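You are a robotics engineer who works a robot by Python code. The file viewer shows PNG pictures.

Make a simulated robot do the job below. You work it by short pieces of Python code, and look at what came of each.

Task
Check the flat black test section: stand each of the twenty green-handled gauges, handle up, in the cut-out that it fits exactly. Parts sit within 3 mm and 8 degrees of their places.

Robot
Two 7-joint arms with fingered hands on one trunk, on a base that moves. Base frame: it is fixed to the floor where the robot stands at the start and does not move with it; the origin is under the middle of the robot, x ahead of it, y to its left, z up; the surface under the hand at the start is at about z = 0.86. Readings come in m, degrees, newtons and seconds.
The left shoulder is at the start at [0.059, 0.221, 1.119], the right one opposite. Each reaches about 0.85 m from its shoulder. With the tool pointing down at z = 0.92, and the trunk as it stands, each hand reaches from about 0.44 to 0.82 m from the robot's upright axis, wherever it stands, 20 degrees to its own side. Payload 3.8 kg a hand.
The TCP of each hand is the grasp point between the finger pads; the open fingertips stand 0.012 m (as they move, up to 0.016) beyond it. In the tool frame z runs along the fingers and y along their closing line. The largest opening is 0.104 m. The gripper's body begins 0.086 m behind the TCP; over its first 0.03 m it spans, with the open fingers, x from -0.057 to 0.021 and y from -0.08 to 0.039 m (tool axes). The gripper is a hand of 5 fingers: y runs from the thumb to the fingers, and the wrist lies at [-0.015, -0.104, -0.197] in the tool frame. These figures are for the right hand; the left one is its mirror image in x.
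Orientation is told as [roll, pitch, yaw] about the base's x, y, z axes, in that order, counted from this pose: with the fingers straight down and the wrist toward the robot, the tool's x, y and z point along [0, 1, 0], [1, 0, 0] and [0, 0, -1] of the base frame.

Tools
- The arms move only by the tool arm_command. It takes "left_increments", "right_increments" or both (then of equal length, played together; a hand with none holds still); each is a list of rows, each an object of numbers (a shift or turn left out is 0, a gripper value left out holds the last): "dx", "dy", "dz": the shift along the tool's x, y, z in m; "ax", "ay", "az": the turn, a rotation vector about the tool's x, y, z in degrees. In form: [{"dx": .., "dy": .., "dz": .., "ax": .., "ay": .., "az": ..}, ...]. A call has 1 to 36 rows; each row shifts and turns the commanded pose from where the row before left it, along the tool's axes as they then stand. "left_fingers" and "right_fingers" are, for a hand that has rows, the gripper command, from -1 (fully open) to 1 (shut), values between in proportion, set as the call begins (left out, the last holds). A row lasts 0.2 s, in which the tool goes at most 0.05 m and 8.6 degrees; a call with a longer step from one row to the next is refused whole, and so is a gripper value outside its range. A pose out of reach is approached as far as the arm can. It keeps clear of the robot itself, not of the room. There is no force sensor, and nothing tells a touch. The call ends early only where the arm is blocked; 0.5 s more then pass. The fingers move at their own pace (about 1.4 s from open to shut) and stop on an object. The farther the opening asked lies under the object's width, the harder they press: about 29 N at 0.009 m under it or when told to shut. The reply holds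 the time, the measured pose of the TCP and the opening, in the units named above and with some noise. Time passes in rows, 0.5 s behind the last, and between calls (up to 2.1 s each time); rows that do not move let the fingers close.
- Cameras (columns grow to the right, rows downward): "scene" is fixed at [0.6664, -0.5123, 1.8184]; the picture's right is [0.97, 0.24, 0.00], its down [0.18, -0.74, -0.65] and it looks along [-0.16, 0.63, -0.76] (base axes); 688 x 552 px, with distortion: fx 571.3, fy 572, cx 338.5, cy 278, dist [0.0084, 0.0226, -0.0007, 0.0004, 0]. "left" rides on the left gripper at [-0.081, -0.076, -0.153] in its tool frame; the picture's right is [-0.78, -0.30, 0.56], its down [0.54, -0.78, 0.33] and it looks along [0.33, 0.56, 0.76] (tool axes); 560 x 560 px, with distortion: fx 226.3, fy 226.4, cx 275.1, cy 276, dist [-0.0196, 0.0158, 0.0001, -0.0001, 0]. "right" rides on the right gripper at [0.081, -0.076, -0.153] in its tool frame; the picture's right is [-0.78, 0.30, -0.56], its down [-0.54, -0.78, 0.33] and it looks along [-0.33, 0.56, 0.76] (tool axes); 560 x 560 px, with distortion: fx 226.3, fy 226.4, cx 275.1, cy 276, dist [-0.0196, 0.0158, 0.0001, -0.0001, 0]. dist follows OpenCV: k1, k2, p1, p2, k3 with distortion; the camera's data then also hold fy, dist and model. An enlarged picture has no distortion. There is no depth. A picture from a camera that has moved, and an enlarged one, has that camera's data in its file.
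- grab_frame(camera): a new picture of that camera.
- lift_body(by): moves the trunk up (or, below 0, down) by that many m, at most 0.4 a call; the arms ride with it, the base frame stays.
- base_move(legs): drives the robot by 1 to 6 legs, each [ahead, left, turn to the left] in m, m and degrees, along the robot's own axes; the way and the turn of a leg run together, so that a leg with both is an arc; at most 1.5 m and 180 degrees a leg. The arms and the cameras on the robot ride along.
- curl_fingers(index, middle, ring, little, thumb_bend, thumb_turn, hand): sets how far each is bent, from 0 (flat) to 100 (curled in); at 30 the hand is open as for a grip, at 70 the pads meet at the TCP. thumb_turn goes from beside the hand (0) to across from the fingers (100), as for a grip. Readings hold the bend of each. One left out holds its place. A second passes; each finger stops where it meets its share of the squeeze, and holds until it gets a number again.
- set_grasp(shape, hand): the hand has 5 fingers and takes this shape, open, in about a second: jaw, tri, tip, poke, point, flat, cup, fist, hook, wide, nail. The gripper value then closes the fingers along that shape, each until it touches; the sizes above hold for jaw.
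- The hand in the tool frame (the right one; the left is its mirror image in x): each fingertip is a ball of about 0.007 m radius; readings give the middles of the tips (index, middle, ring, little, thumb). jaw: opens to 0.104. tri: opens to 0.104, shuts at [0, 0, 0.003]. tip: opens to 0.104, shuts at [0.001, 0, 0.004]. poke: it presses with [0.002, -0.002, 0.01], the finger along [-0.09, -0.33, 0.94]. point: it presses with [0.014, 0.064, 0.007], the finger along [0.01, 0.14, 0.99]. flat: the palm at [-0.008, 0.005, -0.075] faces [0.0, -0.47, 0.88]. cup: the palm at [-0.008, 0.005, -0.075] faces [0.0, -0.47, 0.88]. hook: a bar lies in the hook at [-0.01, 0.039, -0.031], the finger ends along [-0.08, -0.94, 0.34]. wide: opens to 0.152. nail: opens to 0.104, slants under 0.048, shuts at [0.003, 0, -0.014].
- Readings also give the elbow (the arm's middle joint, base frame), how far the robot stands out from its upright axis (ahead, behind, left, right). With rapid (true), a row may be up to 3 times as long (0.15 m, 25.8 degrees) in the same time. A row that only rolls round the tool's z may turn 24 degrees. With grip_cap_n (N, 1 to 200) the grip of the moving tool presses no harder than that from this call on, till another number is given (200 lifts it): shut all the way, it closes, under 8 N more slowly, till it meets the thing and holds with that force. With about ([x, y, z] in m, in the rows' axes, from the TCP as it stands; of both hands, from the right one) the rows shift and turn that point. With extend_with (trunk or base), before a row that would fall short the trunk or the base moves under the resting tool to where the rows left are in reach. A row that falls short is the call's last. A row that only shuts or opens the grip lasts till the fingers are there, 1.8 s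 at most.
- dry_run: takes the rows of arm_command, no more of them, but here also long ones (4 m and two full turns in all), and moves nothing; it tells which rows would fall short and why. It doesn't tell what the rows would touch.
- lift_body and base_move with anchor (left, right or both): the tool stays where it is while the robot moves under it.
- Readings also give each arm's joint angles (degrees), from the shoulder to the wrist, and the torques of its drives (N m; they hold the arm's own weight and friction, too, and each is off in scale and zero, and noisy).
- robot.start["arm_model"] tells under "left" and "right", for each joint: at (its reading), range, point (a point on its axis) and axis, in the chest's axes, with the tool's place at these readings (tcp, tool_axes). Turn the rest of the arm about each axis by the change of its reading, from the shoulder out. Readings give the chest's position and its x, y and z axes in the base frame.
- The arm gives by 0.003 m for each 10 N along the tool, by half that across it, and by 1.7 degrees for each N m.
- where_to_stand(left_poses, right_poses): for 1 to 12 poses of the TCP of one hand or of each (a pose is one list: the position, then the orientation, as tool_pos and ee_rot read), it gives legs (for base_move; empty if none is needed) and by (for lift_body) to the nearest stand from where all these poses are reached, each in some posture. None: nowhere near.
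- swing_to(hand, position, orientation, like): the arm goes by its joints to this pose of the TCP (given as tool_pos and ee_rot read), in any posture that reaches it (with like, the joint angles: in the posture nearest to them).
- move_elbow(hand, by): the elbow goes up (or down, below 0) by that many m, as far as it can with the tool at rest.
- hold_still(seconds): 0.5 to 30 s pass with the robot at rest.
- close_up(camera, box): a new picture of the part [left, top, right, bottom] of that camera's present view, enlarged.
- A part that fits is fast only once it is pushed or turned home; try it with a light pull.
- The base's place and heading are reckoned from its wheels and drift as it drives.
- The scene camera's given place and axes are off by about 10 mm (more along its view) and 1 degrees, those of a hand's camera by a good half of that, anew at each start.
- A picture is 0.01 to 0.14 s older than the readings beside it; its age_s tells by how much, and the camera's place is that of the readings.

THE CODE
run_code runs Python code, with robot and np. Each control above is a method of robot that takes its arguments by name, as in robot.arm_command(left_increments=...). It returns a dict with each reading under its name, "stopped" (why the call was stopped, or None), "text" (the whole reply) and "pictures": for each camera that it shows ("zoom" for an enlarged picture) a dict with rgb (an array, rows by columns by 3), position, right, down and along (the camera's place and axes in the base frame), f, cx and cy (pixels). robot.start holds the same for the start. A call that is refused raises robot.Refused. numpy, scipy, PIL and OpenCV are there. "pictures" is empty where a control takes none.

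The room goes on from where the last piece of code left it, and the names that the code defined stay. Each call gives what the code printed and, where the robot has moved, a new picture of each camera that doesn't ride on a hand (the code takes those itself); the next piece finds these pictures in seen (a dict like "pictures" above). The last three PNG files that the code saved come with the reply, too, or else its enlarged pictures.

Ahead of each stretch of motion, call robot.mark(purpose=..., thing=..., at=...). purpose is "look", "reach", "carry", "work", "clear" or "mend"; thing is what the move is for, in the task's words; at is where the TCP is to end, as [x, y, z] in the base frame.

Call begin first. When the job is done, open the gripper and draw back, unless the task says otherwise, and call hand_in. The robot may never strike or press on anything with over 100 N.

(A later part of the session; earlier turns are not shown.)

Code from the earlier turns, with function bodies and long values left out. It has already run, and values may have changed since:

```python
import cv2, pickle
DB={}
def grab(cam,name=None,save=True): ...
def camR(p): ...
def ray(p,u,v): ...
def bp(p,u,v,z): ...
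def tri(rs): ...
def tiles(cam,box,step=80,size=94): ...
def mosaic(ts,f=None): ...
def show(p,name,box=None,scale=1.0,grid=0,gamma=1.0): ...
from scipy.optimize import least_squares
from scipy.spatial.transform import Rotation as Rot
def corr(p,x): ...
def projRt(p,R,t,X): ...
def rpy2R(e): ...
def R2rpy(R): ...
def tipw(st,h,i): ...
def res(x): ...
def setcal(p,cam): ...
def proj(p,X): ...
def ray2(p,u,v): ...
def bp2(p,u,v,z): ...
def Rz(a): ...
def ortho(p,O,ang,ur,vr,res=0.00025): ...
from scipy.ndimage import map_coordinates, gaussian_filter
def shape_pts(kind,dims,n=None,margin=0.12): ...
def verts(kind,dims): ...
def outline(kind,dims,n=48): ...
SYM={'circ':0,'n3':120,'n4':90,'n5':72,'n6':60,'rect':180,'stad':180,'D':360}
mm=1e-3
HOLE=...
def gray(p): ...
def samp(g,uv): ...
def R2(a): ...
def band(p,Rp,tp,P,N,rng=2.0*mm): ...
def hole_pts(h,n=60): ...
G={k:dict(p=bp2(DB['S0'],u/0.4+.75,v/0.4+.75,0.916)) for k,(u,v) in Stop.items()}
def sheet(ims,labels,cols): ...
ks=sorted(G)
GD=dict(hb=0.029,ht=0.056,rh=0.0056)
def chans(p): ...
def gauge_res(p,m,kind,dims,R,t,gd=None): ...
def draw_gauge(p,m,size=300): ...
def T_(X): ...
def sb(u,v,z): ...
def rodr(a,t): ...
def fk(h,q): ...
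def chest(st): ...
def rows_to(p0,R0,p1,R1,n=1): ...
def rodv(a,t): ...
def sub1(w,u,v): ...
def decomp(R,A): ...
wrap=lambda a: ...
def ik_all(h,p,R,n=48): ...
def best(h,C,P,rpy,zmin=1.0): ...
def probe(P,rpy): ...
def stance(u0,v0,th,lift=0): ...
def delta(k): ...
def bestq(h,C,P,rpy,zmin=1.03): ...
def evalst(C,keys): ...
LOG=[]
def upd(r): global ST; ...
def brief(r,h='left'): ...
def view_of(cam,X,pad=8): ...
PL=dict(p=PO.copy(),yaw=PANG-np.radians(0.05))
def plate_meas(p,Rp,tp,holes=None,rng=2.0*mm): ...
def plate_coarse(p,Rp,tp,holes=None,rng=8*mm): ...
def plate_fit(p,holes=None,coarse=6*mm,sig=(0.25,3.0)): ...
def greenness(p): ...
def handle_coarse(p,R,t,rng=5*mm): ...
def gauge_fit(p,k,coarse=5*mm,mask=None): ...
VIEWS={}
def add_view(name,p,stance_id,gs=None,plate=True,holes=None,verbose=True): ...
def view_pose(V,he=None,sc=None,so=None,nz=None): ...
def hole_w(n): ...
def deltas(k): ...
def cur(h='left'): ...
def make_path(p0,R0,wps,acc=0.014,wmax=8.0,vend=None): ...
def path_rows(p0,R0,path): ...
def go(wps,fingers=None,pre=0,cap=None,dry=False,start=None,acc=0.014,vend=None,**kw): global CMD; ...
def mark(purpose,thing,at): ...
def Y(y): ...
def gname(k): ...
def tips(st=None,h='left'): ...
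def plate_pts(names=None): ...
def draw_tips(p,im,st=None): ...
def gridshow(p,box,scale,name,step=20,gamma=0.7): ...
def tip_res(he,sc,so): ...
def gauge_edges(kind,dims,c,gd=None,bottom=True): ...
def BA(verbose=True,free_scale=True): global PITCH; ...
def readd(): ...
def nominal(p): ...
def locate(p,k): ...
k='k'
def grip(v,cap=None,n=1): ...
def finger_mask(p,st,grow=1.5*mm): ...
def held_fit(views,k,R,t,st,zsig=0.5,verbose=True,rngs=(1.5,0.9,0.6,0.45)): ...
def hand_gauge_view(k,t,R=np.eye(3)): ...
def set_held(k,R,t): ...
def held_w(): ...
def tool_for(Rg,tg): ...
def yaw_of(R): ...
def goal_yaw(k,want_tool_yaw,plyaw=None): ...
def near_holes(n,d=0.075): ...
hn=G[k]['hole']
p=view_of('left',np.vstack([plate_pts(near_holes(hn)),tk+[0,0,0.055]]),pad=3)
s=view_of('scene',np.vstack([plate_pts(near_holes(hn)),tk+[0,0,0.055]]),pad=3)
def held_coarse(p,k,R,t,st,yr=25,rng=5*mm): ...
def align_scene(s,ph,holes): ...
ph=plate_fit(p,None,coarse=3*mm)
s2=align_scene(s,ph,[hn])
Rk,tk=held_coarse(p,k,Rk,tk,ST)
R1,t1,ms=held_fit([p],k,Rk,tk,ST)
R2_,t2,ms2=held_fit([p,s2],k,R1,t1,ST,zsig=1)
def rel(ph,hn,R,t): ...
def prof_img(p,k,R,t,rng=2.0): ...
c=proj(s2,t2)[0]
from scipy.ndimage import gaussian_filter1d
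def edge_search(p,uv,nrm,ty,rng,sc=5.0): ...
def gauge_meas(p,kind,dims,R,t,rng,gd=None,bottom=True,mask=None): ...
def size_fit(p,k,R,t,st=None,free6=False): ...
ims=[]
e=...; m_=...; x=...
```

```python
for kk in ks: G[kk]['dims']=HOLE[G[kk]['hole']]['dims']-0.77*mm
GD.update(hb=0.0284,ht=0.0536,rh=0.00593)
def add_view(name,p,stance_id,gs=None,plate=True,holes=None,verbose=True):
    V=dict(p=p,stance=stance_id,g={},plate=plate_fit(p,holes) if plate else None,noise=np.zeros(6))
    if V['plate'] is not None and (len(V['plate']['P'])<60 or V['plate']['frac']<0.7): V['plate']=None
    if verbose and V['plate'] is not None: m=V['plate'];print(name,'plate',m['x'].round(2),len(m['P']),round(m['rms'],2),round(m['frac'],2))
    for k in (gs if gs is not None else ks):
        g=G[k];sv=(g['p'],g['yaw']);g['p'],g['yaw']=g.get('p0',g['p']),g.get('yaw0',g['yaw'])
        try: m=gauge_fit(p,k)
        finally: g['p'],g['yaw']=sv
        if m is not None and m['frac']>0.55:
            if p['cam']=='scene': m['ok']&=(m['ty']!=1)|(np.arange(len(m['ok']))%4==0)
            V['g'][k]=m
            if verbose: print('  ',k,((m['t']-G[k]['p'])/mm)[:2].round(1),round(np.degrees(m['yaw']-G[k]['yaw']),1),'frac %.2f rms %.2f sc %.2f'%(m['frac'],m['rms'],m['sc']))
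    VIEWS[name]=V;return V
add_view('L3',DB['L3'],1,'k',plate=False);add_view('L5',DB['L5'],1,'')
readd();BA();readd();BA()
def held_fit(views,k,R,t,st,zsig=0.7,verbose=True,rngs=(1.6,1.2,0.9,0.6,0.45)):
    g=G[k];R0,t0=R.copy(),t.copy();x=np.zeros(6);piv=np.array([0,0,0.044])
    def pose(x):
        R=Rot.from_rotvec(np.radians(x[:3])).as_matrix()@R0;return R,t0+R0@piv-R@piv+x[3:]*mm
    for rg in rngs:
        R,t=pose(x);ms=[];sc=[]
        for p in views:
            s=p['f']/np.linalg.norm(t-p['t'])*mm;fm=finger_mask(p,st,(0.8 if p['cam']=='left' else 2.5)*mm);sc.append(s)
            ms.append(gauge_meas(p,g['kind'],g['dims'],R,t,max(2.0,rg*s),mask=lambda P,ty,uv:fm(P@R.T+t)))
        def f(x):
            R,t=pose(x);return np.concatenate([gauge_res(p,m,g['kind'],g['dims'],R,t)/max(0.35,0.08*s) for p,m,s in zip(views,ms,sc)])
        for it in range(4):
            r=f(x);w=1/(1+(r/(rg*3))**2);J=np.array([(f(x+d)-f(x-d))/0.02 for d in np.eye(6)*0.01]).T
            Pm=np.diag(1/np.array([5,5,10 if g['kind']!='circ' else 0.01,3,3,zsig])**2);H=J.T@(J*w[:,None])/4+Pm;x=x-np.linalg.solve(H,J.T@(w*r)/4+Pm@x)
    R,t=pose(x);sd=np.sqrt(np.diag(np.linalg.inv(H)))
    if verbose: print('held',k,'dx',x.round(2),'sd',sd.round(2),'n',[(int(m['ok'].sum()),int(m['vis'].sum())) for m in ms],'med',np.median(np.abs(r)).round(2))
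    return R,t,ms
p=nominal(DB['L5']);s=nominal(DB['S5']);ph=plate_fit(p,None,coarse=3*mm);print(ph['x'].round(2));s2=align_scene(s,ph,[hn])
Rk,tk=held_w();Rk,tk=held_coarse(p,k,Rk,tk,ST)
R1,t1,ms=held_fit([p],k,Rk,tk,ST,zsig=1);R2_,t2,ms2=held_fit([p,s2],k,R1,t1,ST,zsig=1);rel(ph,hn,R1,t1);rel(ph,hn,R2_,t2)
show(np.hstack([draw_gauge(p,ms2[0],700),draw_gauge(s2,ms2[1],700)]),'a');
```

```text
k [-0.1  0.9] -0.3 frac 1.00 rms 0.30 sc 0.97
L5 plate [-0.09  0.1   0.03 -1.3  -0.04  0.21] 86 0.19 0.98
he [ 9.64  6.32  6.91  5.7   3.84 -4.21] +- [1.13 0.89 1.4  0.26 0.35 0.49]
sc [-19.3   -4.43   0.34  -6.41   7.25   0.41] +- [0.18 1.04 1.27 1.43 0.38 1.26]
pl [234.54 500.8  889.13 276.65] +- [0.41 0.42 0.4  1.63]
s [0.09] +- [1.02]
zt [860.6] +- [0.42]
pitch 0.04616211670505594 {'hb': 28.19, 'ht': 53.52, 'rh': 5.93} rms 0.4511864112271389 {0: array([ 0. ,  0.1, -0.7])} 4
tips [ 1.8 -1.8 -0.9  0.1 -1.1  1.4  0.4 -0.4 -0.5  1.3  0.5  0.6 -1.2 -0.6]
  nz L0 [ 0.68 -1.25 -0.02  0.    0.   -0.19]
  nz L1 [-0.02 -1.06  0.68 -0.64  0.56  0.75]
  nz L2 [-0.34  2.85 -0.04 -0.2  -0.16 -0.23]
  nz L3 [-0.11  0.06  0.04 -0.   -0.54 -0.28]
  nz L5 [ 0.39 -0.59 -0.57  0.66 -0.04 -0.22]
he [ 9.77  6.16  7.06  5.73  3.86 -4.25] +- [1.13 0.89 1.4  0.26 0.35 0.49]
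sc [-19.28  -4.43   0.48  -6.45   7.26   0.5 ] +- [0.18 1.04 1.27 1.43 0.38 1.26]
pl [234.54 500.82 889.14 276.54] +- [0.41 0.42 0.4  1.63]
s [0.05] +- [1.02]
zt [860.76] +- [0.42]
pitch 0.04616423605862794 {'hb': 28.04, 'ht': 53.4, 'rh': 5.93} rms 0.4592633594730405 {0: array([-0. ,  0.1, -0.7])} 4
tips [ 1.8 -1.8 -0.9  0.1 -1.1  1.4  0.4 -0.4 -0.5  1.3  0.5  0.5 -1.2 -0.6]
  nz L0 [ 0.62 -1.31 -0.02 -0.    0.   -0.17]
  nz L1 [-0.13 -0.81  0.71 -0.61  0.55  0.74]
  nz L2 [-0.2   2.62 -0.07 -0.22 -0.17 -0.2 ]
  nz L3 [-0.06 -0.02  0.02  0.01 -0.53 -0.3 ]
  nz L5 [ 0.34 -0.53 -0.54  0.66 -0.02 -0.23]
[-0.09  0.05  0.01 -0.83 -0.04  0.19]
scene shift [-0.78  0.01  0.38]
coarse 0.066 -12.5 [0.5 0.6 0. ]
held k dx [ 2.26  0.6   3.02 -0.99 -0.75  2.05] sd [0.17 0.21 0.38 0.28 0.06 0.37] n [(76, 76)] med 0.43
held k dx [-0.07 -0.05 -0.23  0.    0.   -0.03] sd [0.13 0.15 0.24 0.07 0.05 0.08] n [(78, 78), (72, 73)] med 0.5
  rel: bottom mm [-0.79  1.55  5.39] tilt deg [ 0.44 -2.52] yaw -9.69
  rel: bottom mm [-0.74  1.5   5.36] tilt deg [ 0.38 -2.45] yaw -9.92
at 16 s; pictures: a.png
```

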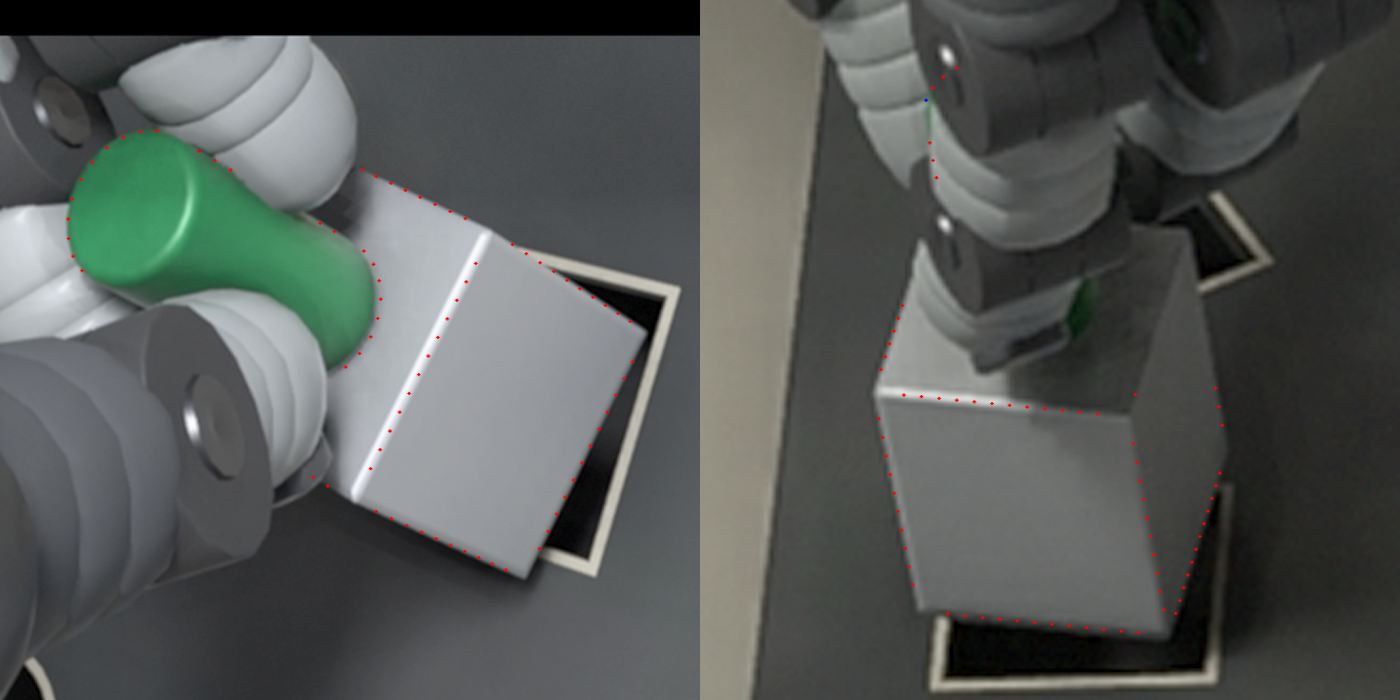

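```python
def target(ph,k,dz):
    hn=G[k]['hole'];c=ph['R']@np.r_[HOLE[hn]['c'],0]+ph['t'];Rg,_=held_w();s=np.radians(SYM[G[k]['kind']]);y=yaw_of(Rg)
    if s: a=HOLE[hn]['ang']+yaw_of(ph['R']);y=y+(a-y+s/2)%s-s/2
    return tool_for(Rz(y),c+[0,0,dz])
def inspect_held(k,name='a',yr=15,scene=True):
    hn=G[k]['hole'];Rk,tk=held_w();X=np.vstack([plate_pts(near_holes(hn,0.1)),tk+[0,0,0.055]])
    p=view_of('left',X,pad=3);ph=plate_fit(p,None,coarse=3*mm,sig=(0.12,1.5));print('plate',ph['x'].round(2),len(ph['P']),round(ph['rms'],2),len(set(ph['ids'])))
    s=view_of('scene',np.vstack([plate_pts(near_holes(hn)),tk+[0,0,0.055]]),pad=3);s2=align_scene(s,ph,[hn])
    Rk,tk=held_coarse(p,k,Rk,tk,ST,yr=yr);R1,t1,ms=held_fit([p],k,Rk,tk,ST,zsig=1);rel(ph,hn,R1,t1)
    R2_,t2,ms2=held_fit([p,s2],k,R1,t1,ST,zsig=1,rngs=(1.0,0.7,0.5));d,y=rel(ph,hn,R2_,t2);set_held(k,R2_,t2)
    show(np.hstack([draw_gauge(p,ms2[0],600),draw_gauge(s2,ms2[1],600)]),name);LAST.update(p=p,s=s2,ph=ph,d=d,y=y,R=R2_,t=t2,t1=t1,R1=R1);return ph
LAST={}
set_held(k,R2_,t2);Pt,Rt=target(ph,k,0.005);print(Pt,R2rpy(Rt))
r=go([(Pt,Rt,0,0.01)]);print(ST['left_fingertips'])
ph=inspect_held(k)
```

```text
in tool: bottom [-0.4 -0.2 45.3] grip pt [-2.4  3.   1.5] axis deg [-2.6  4.2]
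[0.2252 0.3584 0.9397] [ -2.5769  -4.2217 -21.9744]
3 rows; err mm [1.  0.7 3.3] deg [-0.38  0.18  0.14]
t 17.3 stopped None [0.2262, 0.3591, 0.943] [-3.0, -4.2, -21.8] w 0.0 q [-42.6, 1.9, 82.1, 130.1, 88.4, -92.3, -53.1] elb [-0.0942, 0.2096, 1.0217] ch [0.0121, -0.0813, 1.2268]
[[-0.0094, 0.0108, 0.0042], [0.0089, 0.001, 0.0029], [0.0248, -0.0053, -0.065], [0.0369, -0.0059, -0.071], [0.0001, -0.0071, 0.0016]]
plate [ 0.07 -0.09  0.01 -0.05 -0.23  0.5 ] 116 0.16 5
scene shift [-0.09  0.02  0.07]
coarse 0.07 2.5 [ 0.5 -0.6  0. ]
held k dx [ 0.22  0.47 -1.51  1.44  0.2  -1.17] sd [0.21 0.23 0.47 0.3  0.1  0.4 ] n [(73, 73)] med 0.81
  rel: bottom mm [1.65 0.35 7.24] tilt deg [0.74 0.23] yaw 1.13
held k dx [ 0.09 -0.18  0.04 -0.12 -0.05 -0.01] sd [0.15 0.15 0.26 0.07 0.06 0.08] n [(75, 75), (77, 79)] med 0.73
  rel: bottom mm [1.67 0.36 7.23] tilt deg [0.56 0.14] yaw 1.18
in tool: bottom [-0.   1.2 46.6] grip pt [-2.1  4.7  2.8] axis deg [-2.8  4.6]
at 17 s; pictures: scene, a.png
```

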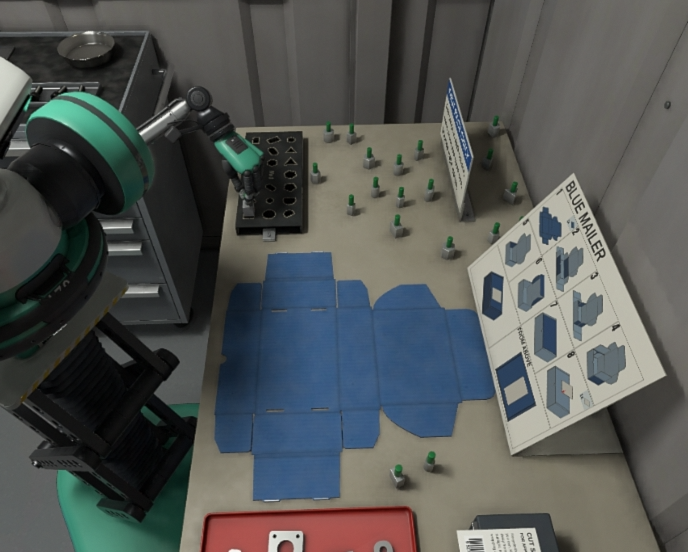

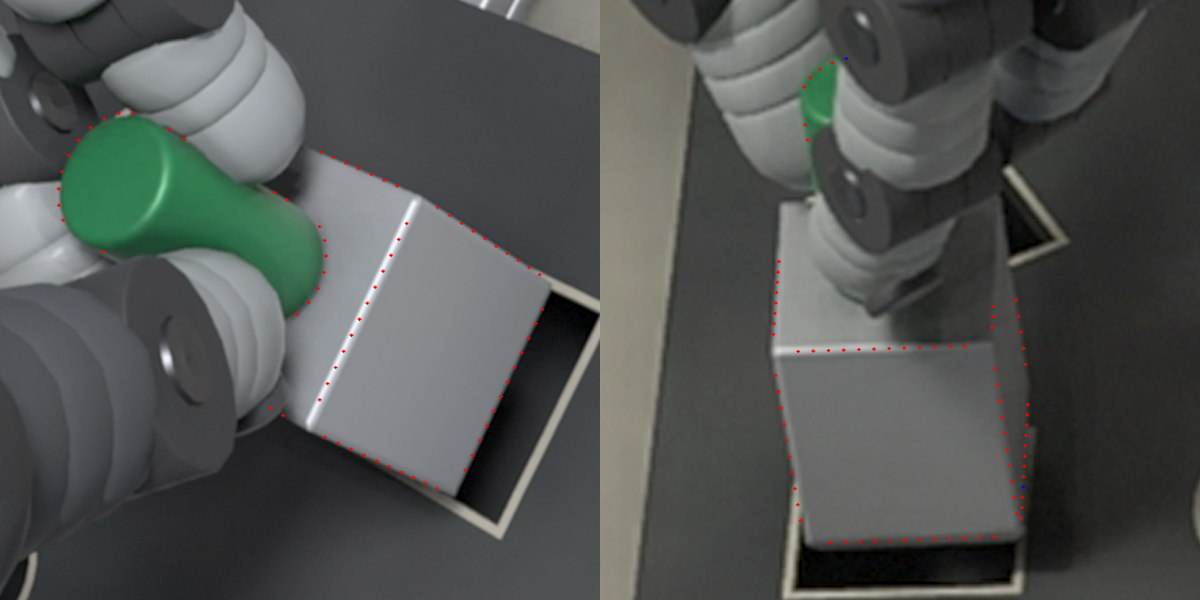

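```python
DB['L0']['st']={k_:v for k_,v in robot.start.items() if k_!='pictures'};DB['L6']=LAST['p']
for n in('L0','L1','L2','L3','L5','L6'):
    q=DB[n];s_=q['st'];Rt=rpy2R(s_['left_ee_rot']);Rn=Rt.T@camR(q);print(n,(Rt.T@(q['position']-np.array(s_['left_tool_pos']))/mm).round(2),np.degrees(Rot.from_matrix(Rn).as_rotvec()).round(2))
print(Rn.T)
for i in range(3): q=robot.grab_frame(camera='left')['pictures']['left'];print(q['position'],q['right'],q['age_s'])
```

```text
L0 [ -81.4   -74.56 -154.26] [ -38.66  -38.35 -143.63]
L1 [ -82.6   -75.05 -154.07] [ -38.6   -38.49 -143.63]
L2 [ -81.21  -75.92 -152.94] [ -38.75  -38.44 -143.73]
L3 [ -81.09  -76.55 -152.56] [ -38.71  -38.65 -143.52]
L5 [ -80.61  -76.34 -153.61] [ -38.44  -38.54 -143.83]
L6 [ -81.21  -75.71 -152.32] [ -38.85  -38.51 -143.41]
[[-0.7734 -0.2968  0.5601]
 [ 0.5374 -0.7755  0.3312]
 [ 0.3361  0.5572  0.7593]]
[0.1183 0.3235 1.0934] [-0.5372 -0.6485 -0.5392] 0.037
[0.1183 0.3235 1.0934] [-0.5372 -0.6485 -0.5392] 0.037
[0.1183 0.3235 1.0934] [-0.5372 -0.6485 -0.5392] 0.037
at 17 s; pictures: none, as the robot has not moved
```

```python
for q,R_,t_ in((p,R2_,t2),(LAST['p'],LAST['R'],LAST['t'])):
    print((q['R'].T@(t_-q['t'])/mm).round(2),np.degrees(Rot.from_matrix(q['R'].T@R_).as_rotvec()).round(2))
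for L in LOG[-6:]:
    Rc_,tc_=chest(L);pf,Rf,_,_=fk('left',np.radians(L['left_joint angles']));print(L['t'],L['left_tool_pos'],((Rc_@pf+tc_-L['left_tool_pos'])/mm).round(1),L['left_ee_rot'],R2rpy(Rc_@Rf).round(2),L['chest position'],L['robot x, y, heading'],L['trunk travel left (down, up)'],L['left_joint torques'])
```

```text
[ 18.63  48.14 224.49] [149.04  33.14 -54.2 ]
[ 18.99  48.07 225.1 ] [148.7   31.39 -54.41]
7.8 [0.4437, 0.2253, 1.2811] [ 1.  -0.7 -0.1] [0.0, 0.1, -12.6] [  0.03   0.13 -12.48] [0.0144, -0.0825, 1.2265] [0.0254, -0.088, -12.4] [-0.299, 0.157] [6.73, 9.87, 5.47, -0.47, -0.35, 0.6, 0.12]
11.1 [0.3935, 0.3796, 0.9497] [-0.6 -0.2  0.7] [0.0, 0.2, -24.8] [  0.05   0.16 -24.66] [0.013, -0.0821, 1.2285] [0.0254, -0.088, -12.4] [-0.299, 0.157] [1.49, 9.14, 5.92, 5.42, 0.39, 0.42, 0.17]
12.2 [0.3874, 0.3808, 0.9083] [ 0.3 -0.4 -0. ] [-0.1, -0.3, -25.2] [ -0.02  -0.51 -25.18] [0.013, -0.0821, 1.2285] [0.0254, -0.088, -12.4] [-0.299, 0.157] [1.21, 8.41, 5.7, 5.55, 0.4, 0.46, 0.11]
13.9 [0.3874, 0.3809, 0.9083] [ 0.2 -0.1 -0.2] [-0.1, -0.3, -25.2] [  0.04  -0.44 -25.15] [0.013, -0.082, 1.2285] [0.0254, -0.088, -12.4] [-0.299, 0.157] [0.62, 8.52, 5.75, 5.72, 0.52, 0.49, 0.12]
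16.3 [0.2254, 0.3583, 0.9402] [-0.8  1.  -0.2] [-0.8, -2.6, -32.0] [ -0.92  -2.66 -31.85] [0.012, -0.0812, 1.2268] [0.0254, -0.088, -12.4] [-0.299, 0.157] [-4.15, 4.84, 5.42, 4.9, 0.73, 0.35, 0.13]
17.3 [0.2262, 0.3591, 0.943] [-0.1  0.5 -0.8] [-3.0, -4.2, -21.8] [ -2.87  -4.23 -22.03] [0.0121, -0.0813, 1.2268] [0.0254, -0.088, -12.4] [-0.299, 0.157] [-4.56, 4.39, 5.34, 5.02, 0.77, 0.39, 0.1]
at 17 s; pictures: none, as the robot has not moved
```

```python
Pt,Rt=target(ph,k,0.0028);p0_,R0_=cur()
r=go([(Pt+[0,0,0.002],Rt,0.001,0.003),(Pt,Rt,0,0.002)])
ph=inspect_held(k,yr=5)
```

```text
3 rows; err mm [ 0.2  1.1 -0.8] deg [ 0.15 -0.05 -0.09]
t 18.4 stopped None [0.2244, 0.3599, 0.9377] [-2.6, -4.6, -23.1] w 0.0 q [-42.5, 1.2, 81.7, 129.5, 88.5, -92.2, -55.3] elb [-0.0933, 0.2037, 1.0244] ch [0.0121, -0.0813, 1.2268]
plate [-0.06 -0.12 -0.02 -0.43 -0.17 -0.3 ] 102 0.16 4
scene shift [-0.4  -0.25 -0.05]
coarse 0.07 0.0 [-1.2 -1.1  0. ]
held k dx [-1.32  1.93 -1.23  0.84  0.57 -1.16] sd [0.23 0.24 0.4  0.32 0.09 0.43] n [(75, 78)] med 0.85
  rel: bottom mm [-1.19 -0.35  1.3 ] tilt deg [2.01 1.09] yaw -1.3
held k dx [ 0.38 -2.03 -0.17 -0.93 -0.18  0.67] sd [0.15 0.15 0.23 0.07 0.06 0.07] n [(79, 79), (86, 87)] med 0.6
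  rel: bottom mm [-0.57 -0.24  1.95] tilt deg [-0.01  0.7 ] yaw -1.49
in tool: bottom [-1.8  0.6 47.1] grip pt [-3.3  3.8  3.2] axis deg [-2.   4.2]
at 18 s; pictures: scene, a.png
```

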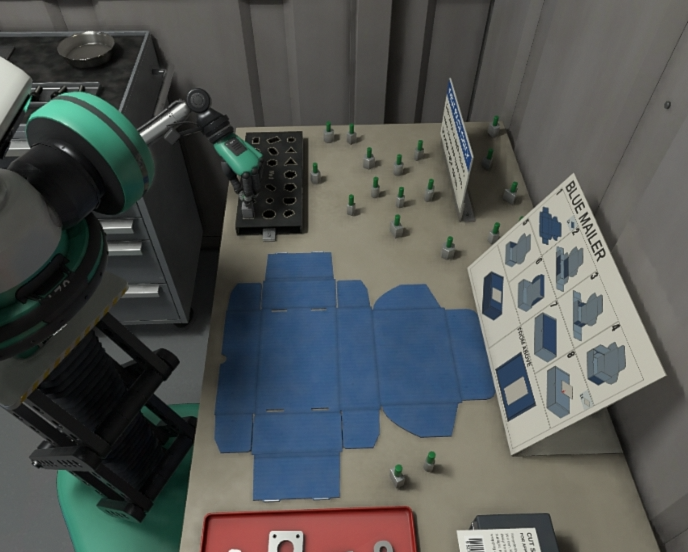

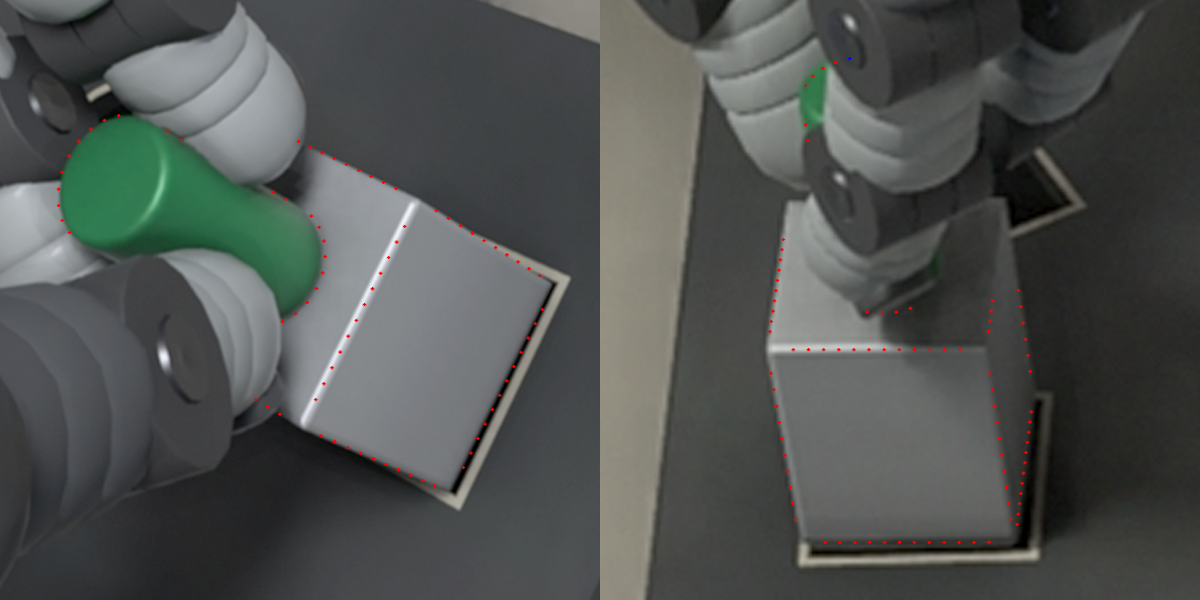

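```python
def edge_search(p,uv,nrm,ty,rng,sc=5.0):
    pad=max(3,0.8*sc);s=np.arange(-np.ceil(rng+pad),np.ceil(rng+pad)+.01,0.5);Q=uv[:,None,:]+nrm[:,None,:]*s[None,:,None];tg=np.c_[nrm[:,1],-nrm[:,0]][:,None,:]
    I=np.mean([np.stack([samp(c,Q+tg*a*0.25*sc) for c in chans(p)],-1) for a in(-1,0,1)],0);L=I.mean(-1);dI=gaussian_filter1d(I,1.0,axis=1,order=1,mode='nearest')*2;dL=dI.mean(-1);dC=dI-dL[...,None]
    kc=np.where(np.isin(ty,(3,)),1.0,np.where(np.isin(ty,(4,7)),1.5,4.0))[:,None]
    E=np.sqrt(dL**2+kc**2*(dC**2).sum(-1))/(L.mean(1,keepdims=True)+20)
    wide=np.isin(ty,(5,))
    if wide.any():   # bright bevel: take its ridge where there is one
        d=max(2,int(round(0.55*sc*2)));Lw=L[wide];rid=np.zeros_like(Lw);rid[:,d:-d]=np.minimum(Lw[:,d:-d]-Lw[:,:-2*d],Lw[:,d:-d]-Lw[:,2*d:]);has=rid.max(1)>6
        r2=np.zeros_like(Lw);r2[:,d:-d]=2*Lw[:,d:-d]-Lw[:,:-2*d]-Lw[:,2*d:];r2=gaussian_filter1d(np.maximum(r2,0)*(rid>0),max(1,0.3*sc),axis=1)/(Lw.mean(1,keepdims=True)+20)*0.3
        E[wide]=np.where(has[:,None],r2,gaussian_filter1d(E[wide],max(1,0.25*sc*2),axis=1,mode='nearest')*1.3)
    pk=np.zeros(E.shape,bool);pk[:,1:-1]=(E[:,1:-1]>=E[:,:-2])&(E[:,1:-1]>=E[:,2:])
    prev=np.zeros_like(E);prev[:,3:]=np.maximum.accumulate(E*pk,axis=1)[:,:-3];first=np.where(np.isin(ty,(1,2))[:,None]&(prev>np.maximum(0.03,0.2*E)),0.15,1.0)
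    pk&=(np.abs(s)<=rng)[None]
    Ew=np.minimum(E,0.06+0.15*E)*np.exp(-0.5*(s/(rng*0.9))**2)*pk*first
    k=np.clip(Ew.argmax(1),1,len(s)-2);i=np.arange(len(k));a,b,c=E[i,k-1],E[i,k],E[i,k+1]
    off=s[k]+0.5*np.clip(0.5*(a-c)/np.minimum(a-2*b+c,-1e-9),-1,1)
    h,w=p['rgb'].shape[:2]
    ok=(b>0.008)&pk[i,k]&(first[i,k]>0.5)&(Q[...,0].min(1)>1)&(Q[...,1].min(1)>1)&(Q[...,0].max(1)<w-2)&(Q[...,1].max(1)<h-2)
    return off,ok,b
def gauge_meas(p,kind,dims,R,t,rng,gd=None,bottom=True,mask=None):
    c=R.T@(p['t']-t);P,T,ty,vis=gauge_edges(kind,dims,c,gd,bottom)
    uv=proj(p,P@R.T+t);tv=proj(p,(P+T*1e-4)@R.T+t)-uv;tv/=np.linalg.norm(tv,axis=1)[:,None];nr=np.c_[-tv[:,1],tv[:,0]]
    cen=proj(p,np.c_[0*P[:,:2],P[:,2]]@R.T+t);nr=nr*np.where(((uv-cen)*nr).sum(1)<0,-1,1)[:,None]
    off,ok,b=edge_search(p,uv,nr,ty,rng,p['f']/np.linalg.norm(c)*mm)
    if mask is not None: vis=vis&mask(P,ty,uv)
    ok&=vis
    return dict(q=uv+nr*off[:,None],nr=nr,ok=ok,ty=ty,uv=uv,vis=vis,c=c)
for n,kk in(('L2','k'),('L3','k'),('L2','f')):
    q=nominal(DB[n]);x,e,m_=size_fit(q,kk,Rz(G[kk]['yaw0']),G[kk]['p0']);print(n,kk,x.round(2),round(e,2))
x,e,m_=size_fit(p,'k',R2_,t2,DB['L5']['st'],True);print('held',x.round(2),round(e,2))
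Ra,ta,ms=held_fit([LAST['p']],k,LAST['R'],LAST['t'],ST,zsig=1);rel(ph,hn,Ra,ta)
Rb,tb,ms2=held_fit([LAST['p'],LAST['s']],k,Ra,ta,ST,zsig=1,rngs=(1,.7,.5));rel(ph,hn,Rb,tb)
show(np.hstack([draw_gauge(LAST['p'],ms2[0],600),draw_gauge(LAST['s'],ms2[1],600)]),'a');
```

```text
L2 k [-0.   -0.   -0.09  0.5   0.29  0.   -0.    0.54 -0.21  0.03] 0.09
L3 k [-0.    0.   -0.04  0.14  0.63  0.    0.05  0.36  0.13  0.02] 0.18
L2 f [-0.   -0.    0.4   0.41  0.34  0.   -0.09  0.27  0.15  0.01] 0.2
held [-0.03  1.01  0.42 -0.09  0.07 -0.    0.04 -0.19 -0.74  0.03] 0.1
held k dx [-0.01  0.39  0.32  0.54  0.14 -0.55] sd [0.2  0.22 0.38 0.3  0.08 0.4 ] n [(79, 79)] med 0.63
  rel: bottom mm [-0.32 -0.11  1.4 ] tilt deg [0.38 0.71] yaw -1.16
held k dx [-0.05 -0.23 -0.24 -0.47 -0.1   0.62] sd [0.15 0.15 0.24 0.06 0.06 0.06] n [(79, 79), (67, 85)] med 0.52
  rel: bottom mm [-0.62 -0.24  2.02] tilt deg [0.15 0.76] yaw -1.4
at 18 s; pictures: a.png
```

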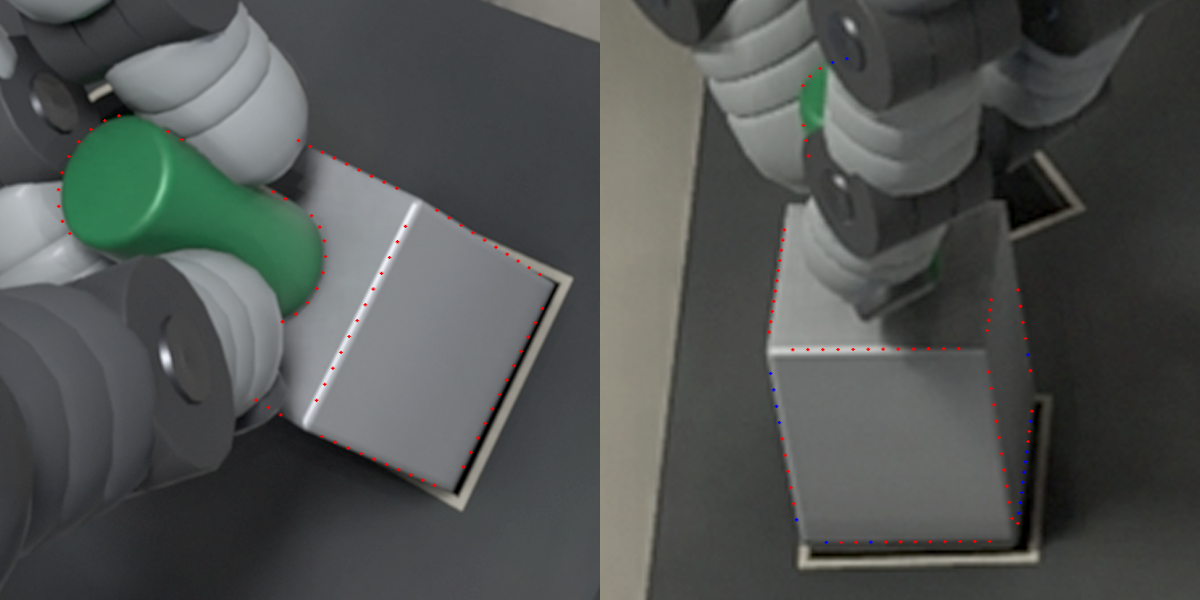

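```python
GD.update(hb=0.02835,ht=0.0533,rh=0.00595)
set_held(k,Rb,tb);SEAT=-0.0254
Pa,Rt=target(ph,k,0.0018);Pb,_=target(ph,k,-0.003);Pc,_=target(ph,k,SEAT-0.0008)
r=go([(Pa,Rt,0.0003,0.001),(Pb,Rt,0,0.003),(Pc,Rt,0,0.008)],acc=0.006)
print(ST['left_fingertips'],ST['left_joint torques'])
def check_in(k,name='a'):
    hn=G[k]['hole'];X=np.vstack([plate_pts(near_holes(hn,0.07)),hole_w(hn)+[0,0,0.03]])
    s=view_of('scene',X,pad=3);p=view_of('left',[hole_w(hn)+[0,0,0.03],hole_w(hn)-[0,0,0.01]],pad=3)
    u=proj(s,hole_w(hn)+[0,0,0.012])[0];a=show(s,None,[u[0]-130,u[1]-130,u[0]+130,u[1]+130],560/260,gamma=0.7);b=show(p,None,gamma=0.7)
    S=np.zeros((max(a.shape[0],b.shape[0]),a.shape[1]+b.shape[1],3),np.uint8);S[:b.shape[0],:b.shape[1]]=b;S[:a.shape[0],b.shape[1]:]=a;show(S,name);return p,s
pp,ss_=check_in(k)
```

```text
in tool: bottom [-1.8  0.6 47. ] grip pt [-3.2  3.9  3.2] axis deg [-1.8  4.3]
7 rows; err mm [ 0.2 -2.1  2.8] deg [-0.08  0.24 -0.05]
t 20.3 stopped None [0.2251, 0.3573, 0.9123] [-2.0, -4.1, -21.8] w 0.0007 q [-41.8, -1.4, 78.5, 128.8, 84.5, -89.4, -57.9] elb [-0.0967, 0.1927, 1.0203] ch [0.012, -0.0814, 1.2268]
[[-0.0094, 0.0108, 0.0042], [0.0089, 0.001, 0.0029], [0.0248, -0.0053, -0.065], [0.0369, -0.0059, -0.071], [0.0001, -0.0071, 0.0016]] [-5.05, 4.23, 4.55, 5.06, 0.65, 0.04, 0.2]
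at 20 s; pictures: scene, a.png
```

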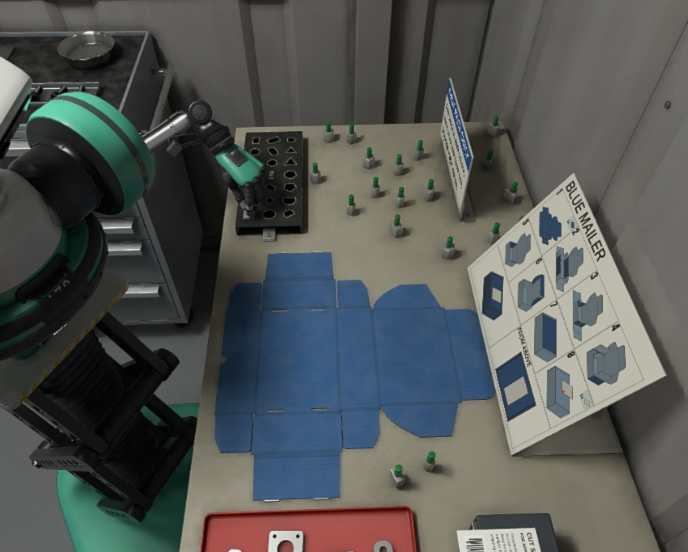

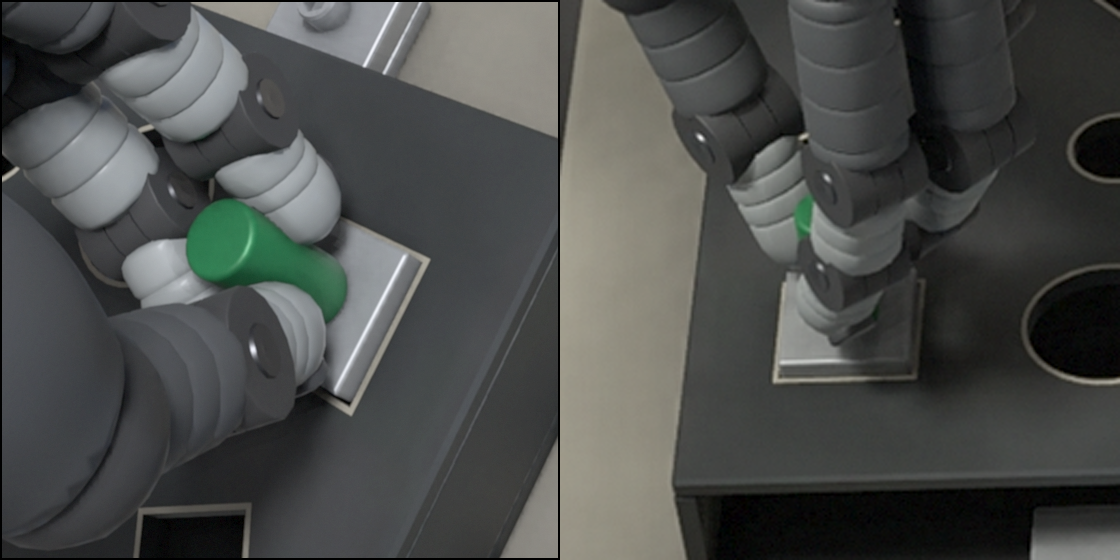

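```python
G['k'].update(p=hole_w('C7')+[0,0,SEAT],yaw=PL['yaw'],placed=True)
for n in('S2','S3','S4'): setcal(DB[n],'scene')
def tool_tri(obs,st):
    X,e=tri([ray2(DB[n],*uv) for n,uv in obs]);return ((X-st['left_tool_pos'])@rpy2R(st['left_ee_rot'])/mm).round(1),np.round(np.array(e)/mm,1)
s3=DB['S3']['st']
print('DIP',tool_tri([('L2',(291,246)),('S3',(391,327))],s3));print('PIP',tool_tri([('L2',(183,140)),('S3',(398,285))],s3));print('IP',tool_tri([('L2',(371,703)),('S3',(265,222))],s3))
def hand_spheres(F):
    """(centre, radius) in the left tool frame; F: fingertips"""
    F=np.array(F);B=[]
    def cap(a,b,r0,r1,n=4): B.extend([(np.array(a)+(np.array(b)-a)*s,r0+(r1-r0)*s) for s in np.linspace(0,1,n)])
    for i in(0,1):
        o=F[i][1]-0.024;dip=F[i]+[0,0.012-0.12*o,-0.010-0.2*o];pip=np.array([F[i][0],0.042+0.42*o,-0.026+0.02*o]);mcp=np.array([F[i][0],0.026,-0.069])
        cap(F[i],dip,0.008,0.010,3);cap(dip,pip,0.010,0.012,3);cap(pip,mcp,0.012,0.013,4)
    for x in(0.026,0.042): cap([x,0.026,-0.069],[x,0.026,-0.03],0.013,0.012,4);cap([x,0.026,-0.03],[x,-0.005,-0.05],0.012,0.01,4)
    o=F[4][1]+0.025;ip=F[4]+[0,-0.010+0.1*o*0,-0.02];cap(F[4],ip,0.0085,0.012,3);cap(ip,[0,-0.04,-0.075],0.012,0.021,5);cap([0,-0.04,-0.075],[0,-0.035,-0.1],0.021,0.02,2)
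    for x in(-0.005,0.017,0.04): cap([x,0.018,-0.078],[0.015+(x-0.015)*0.5,-0.045,-0.122],0.02,0.024,5)
    for s,rr in((0.0,0.033),(0.025,0.036),(0.05,0.034)):
        c=np.array([0.015,-0.053,-0.129])+s*np.array([0,-0.6,-0.8]);B.extend([(c+rr*np.array([np.cos(a),0.8*np.sin(a),-0.6*np.sin(a)]),0.011) for a in np.arange(16)*np.pi/8])
    B.append((np.array([0.015,-0.104,-0.197]),0.045));cap([-0.088,-0.086,-0.168],[-0.088,-0.086,-0.168],0.028,0.028,1);cap([-0.08,-0.086,-0.168],[0,-0.08,-0.165],0.008,0.008,6)
    return np.array([b[0] for b in B]),np.array([b[1] for b in B])
def draw_hand(p,st,arm=True):
    im=(255*(p['rgb']/255.)**0.7).astype(np.uint8);C_,rr=hand_spheres(st['left_fingertips']);X=C_@rpy2R(st['left_ee_rot']).T+st['left_tool_pos']
    if arm:
        Rc_,tc_=chest(st);Ps=fk('left',np.radians(st['left_joint angles']))[2]@Rc_.T+tc_;X=np.vstack([X,Ps[3],Ps[4],(Ps[4]+Ps[5])/2]);rr=np.r_[rr,0.075,0.04,0.03]
    for x,r_ in zip(X,rr):
        u=proj(p,x)[0];cv2.circle(im,(int(u[0]),int(u[1])),int(r_*p['f']/((x-p['t'])@p['R'][:,2])),(255,255,0),1,cv2.LINE_AA)
    return im
s=view_of('scene',[np.array(ST['left_tool_pos'])+[0.05,0,-0.02],np.array(ST['left_tool_pos'])+[-0.25,0,0.28]],pad=10)
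show(draw_hand(s,ST),'a');show(draw_hand(DB['S3'],s3,False),'b',scale=1.4);show(draw_hand(DB['S2'],DB['S2']['st']),'c');
```

```text
DIP (array([-16.7,  32.1, -10. ]), array([0.2, 0.2]))
PIP (array([-18.9,  37.5, -35. ]), array([0.1, 0.1]))
IP (array([ -9. , -34.9, -16.9]), array([0.4, 0.4]))
at 20 s; pictures: a.png, b.png, c.png
```

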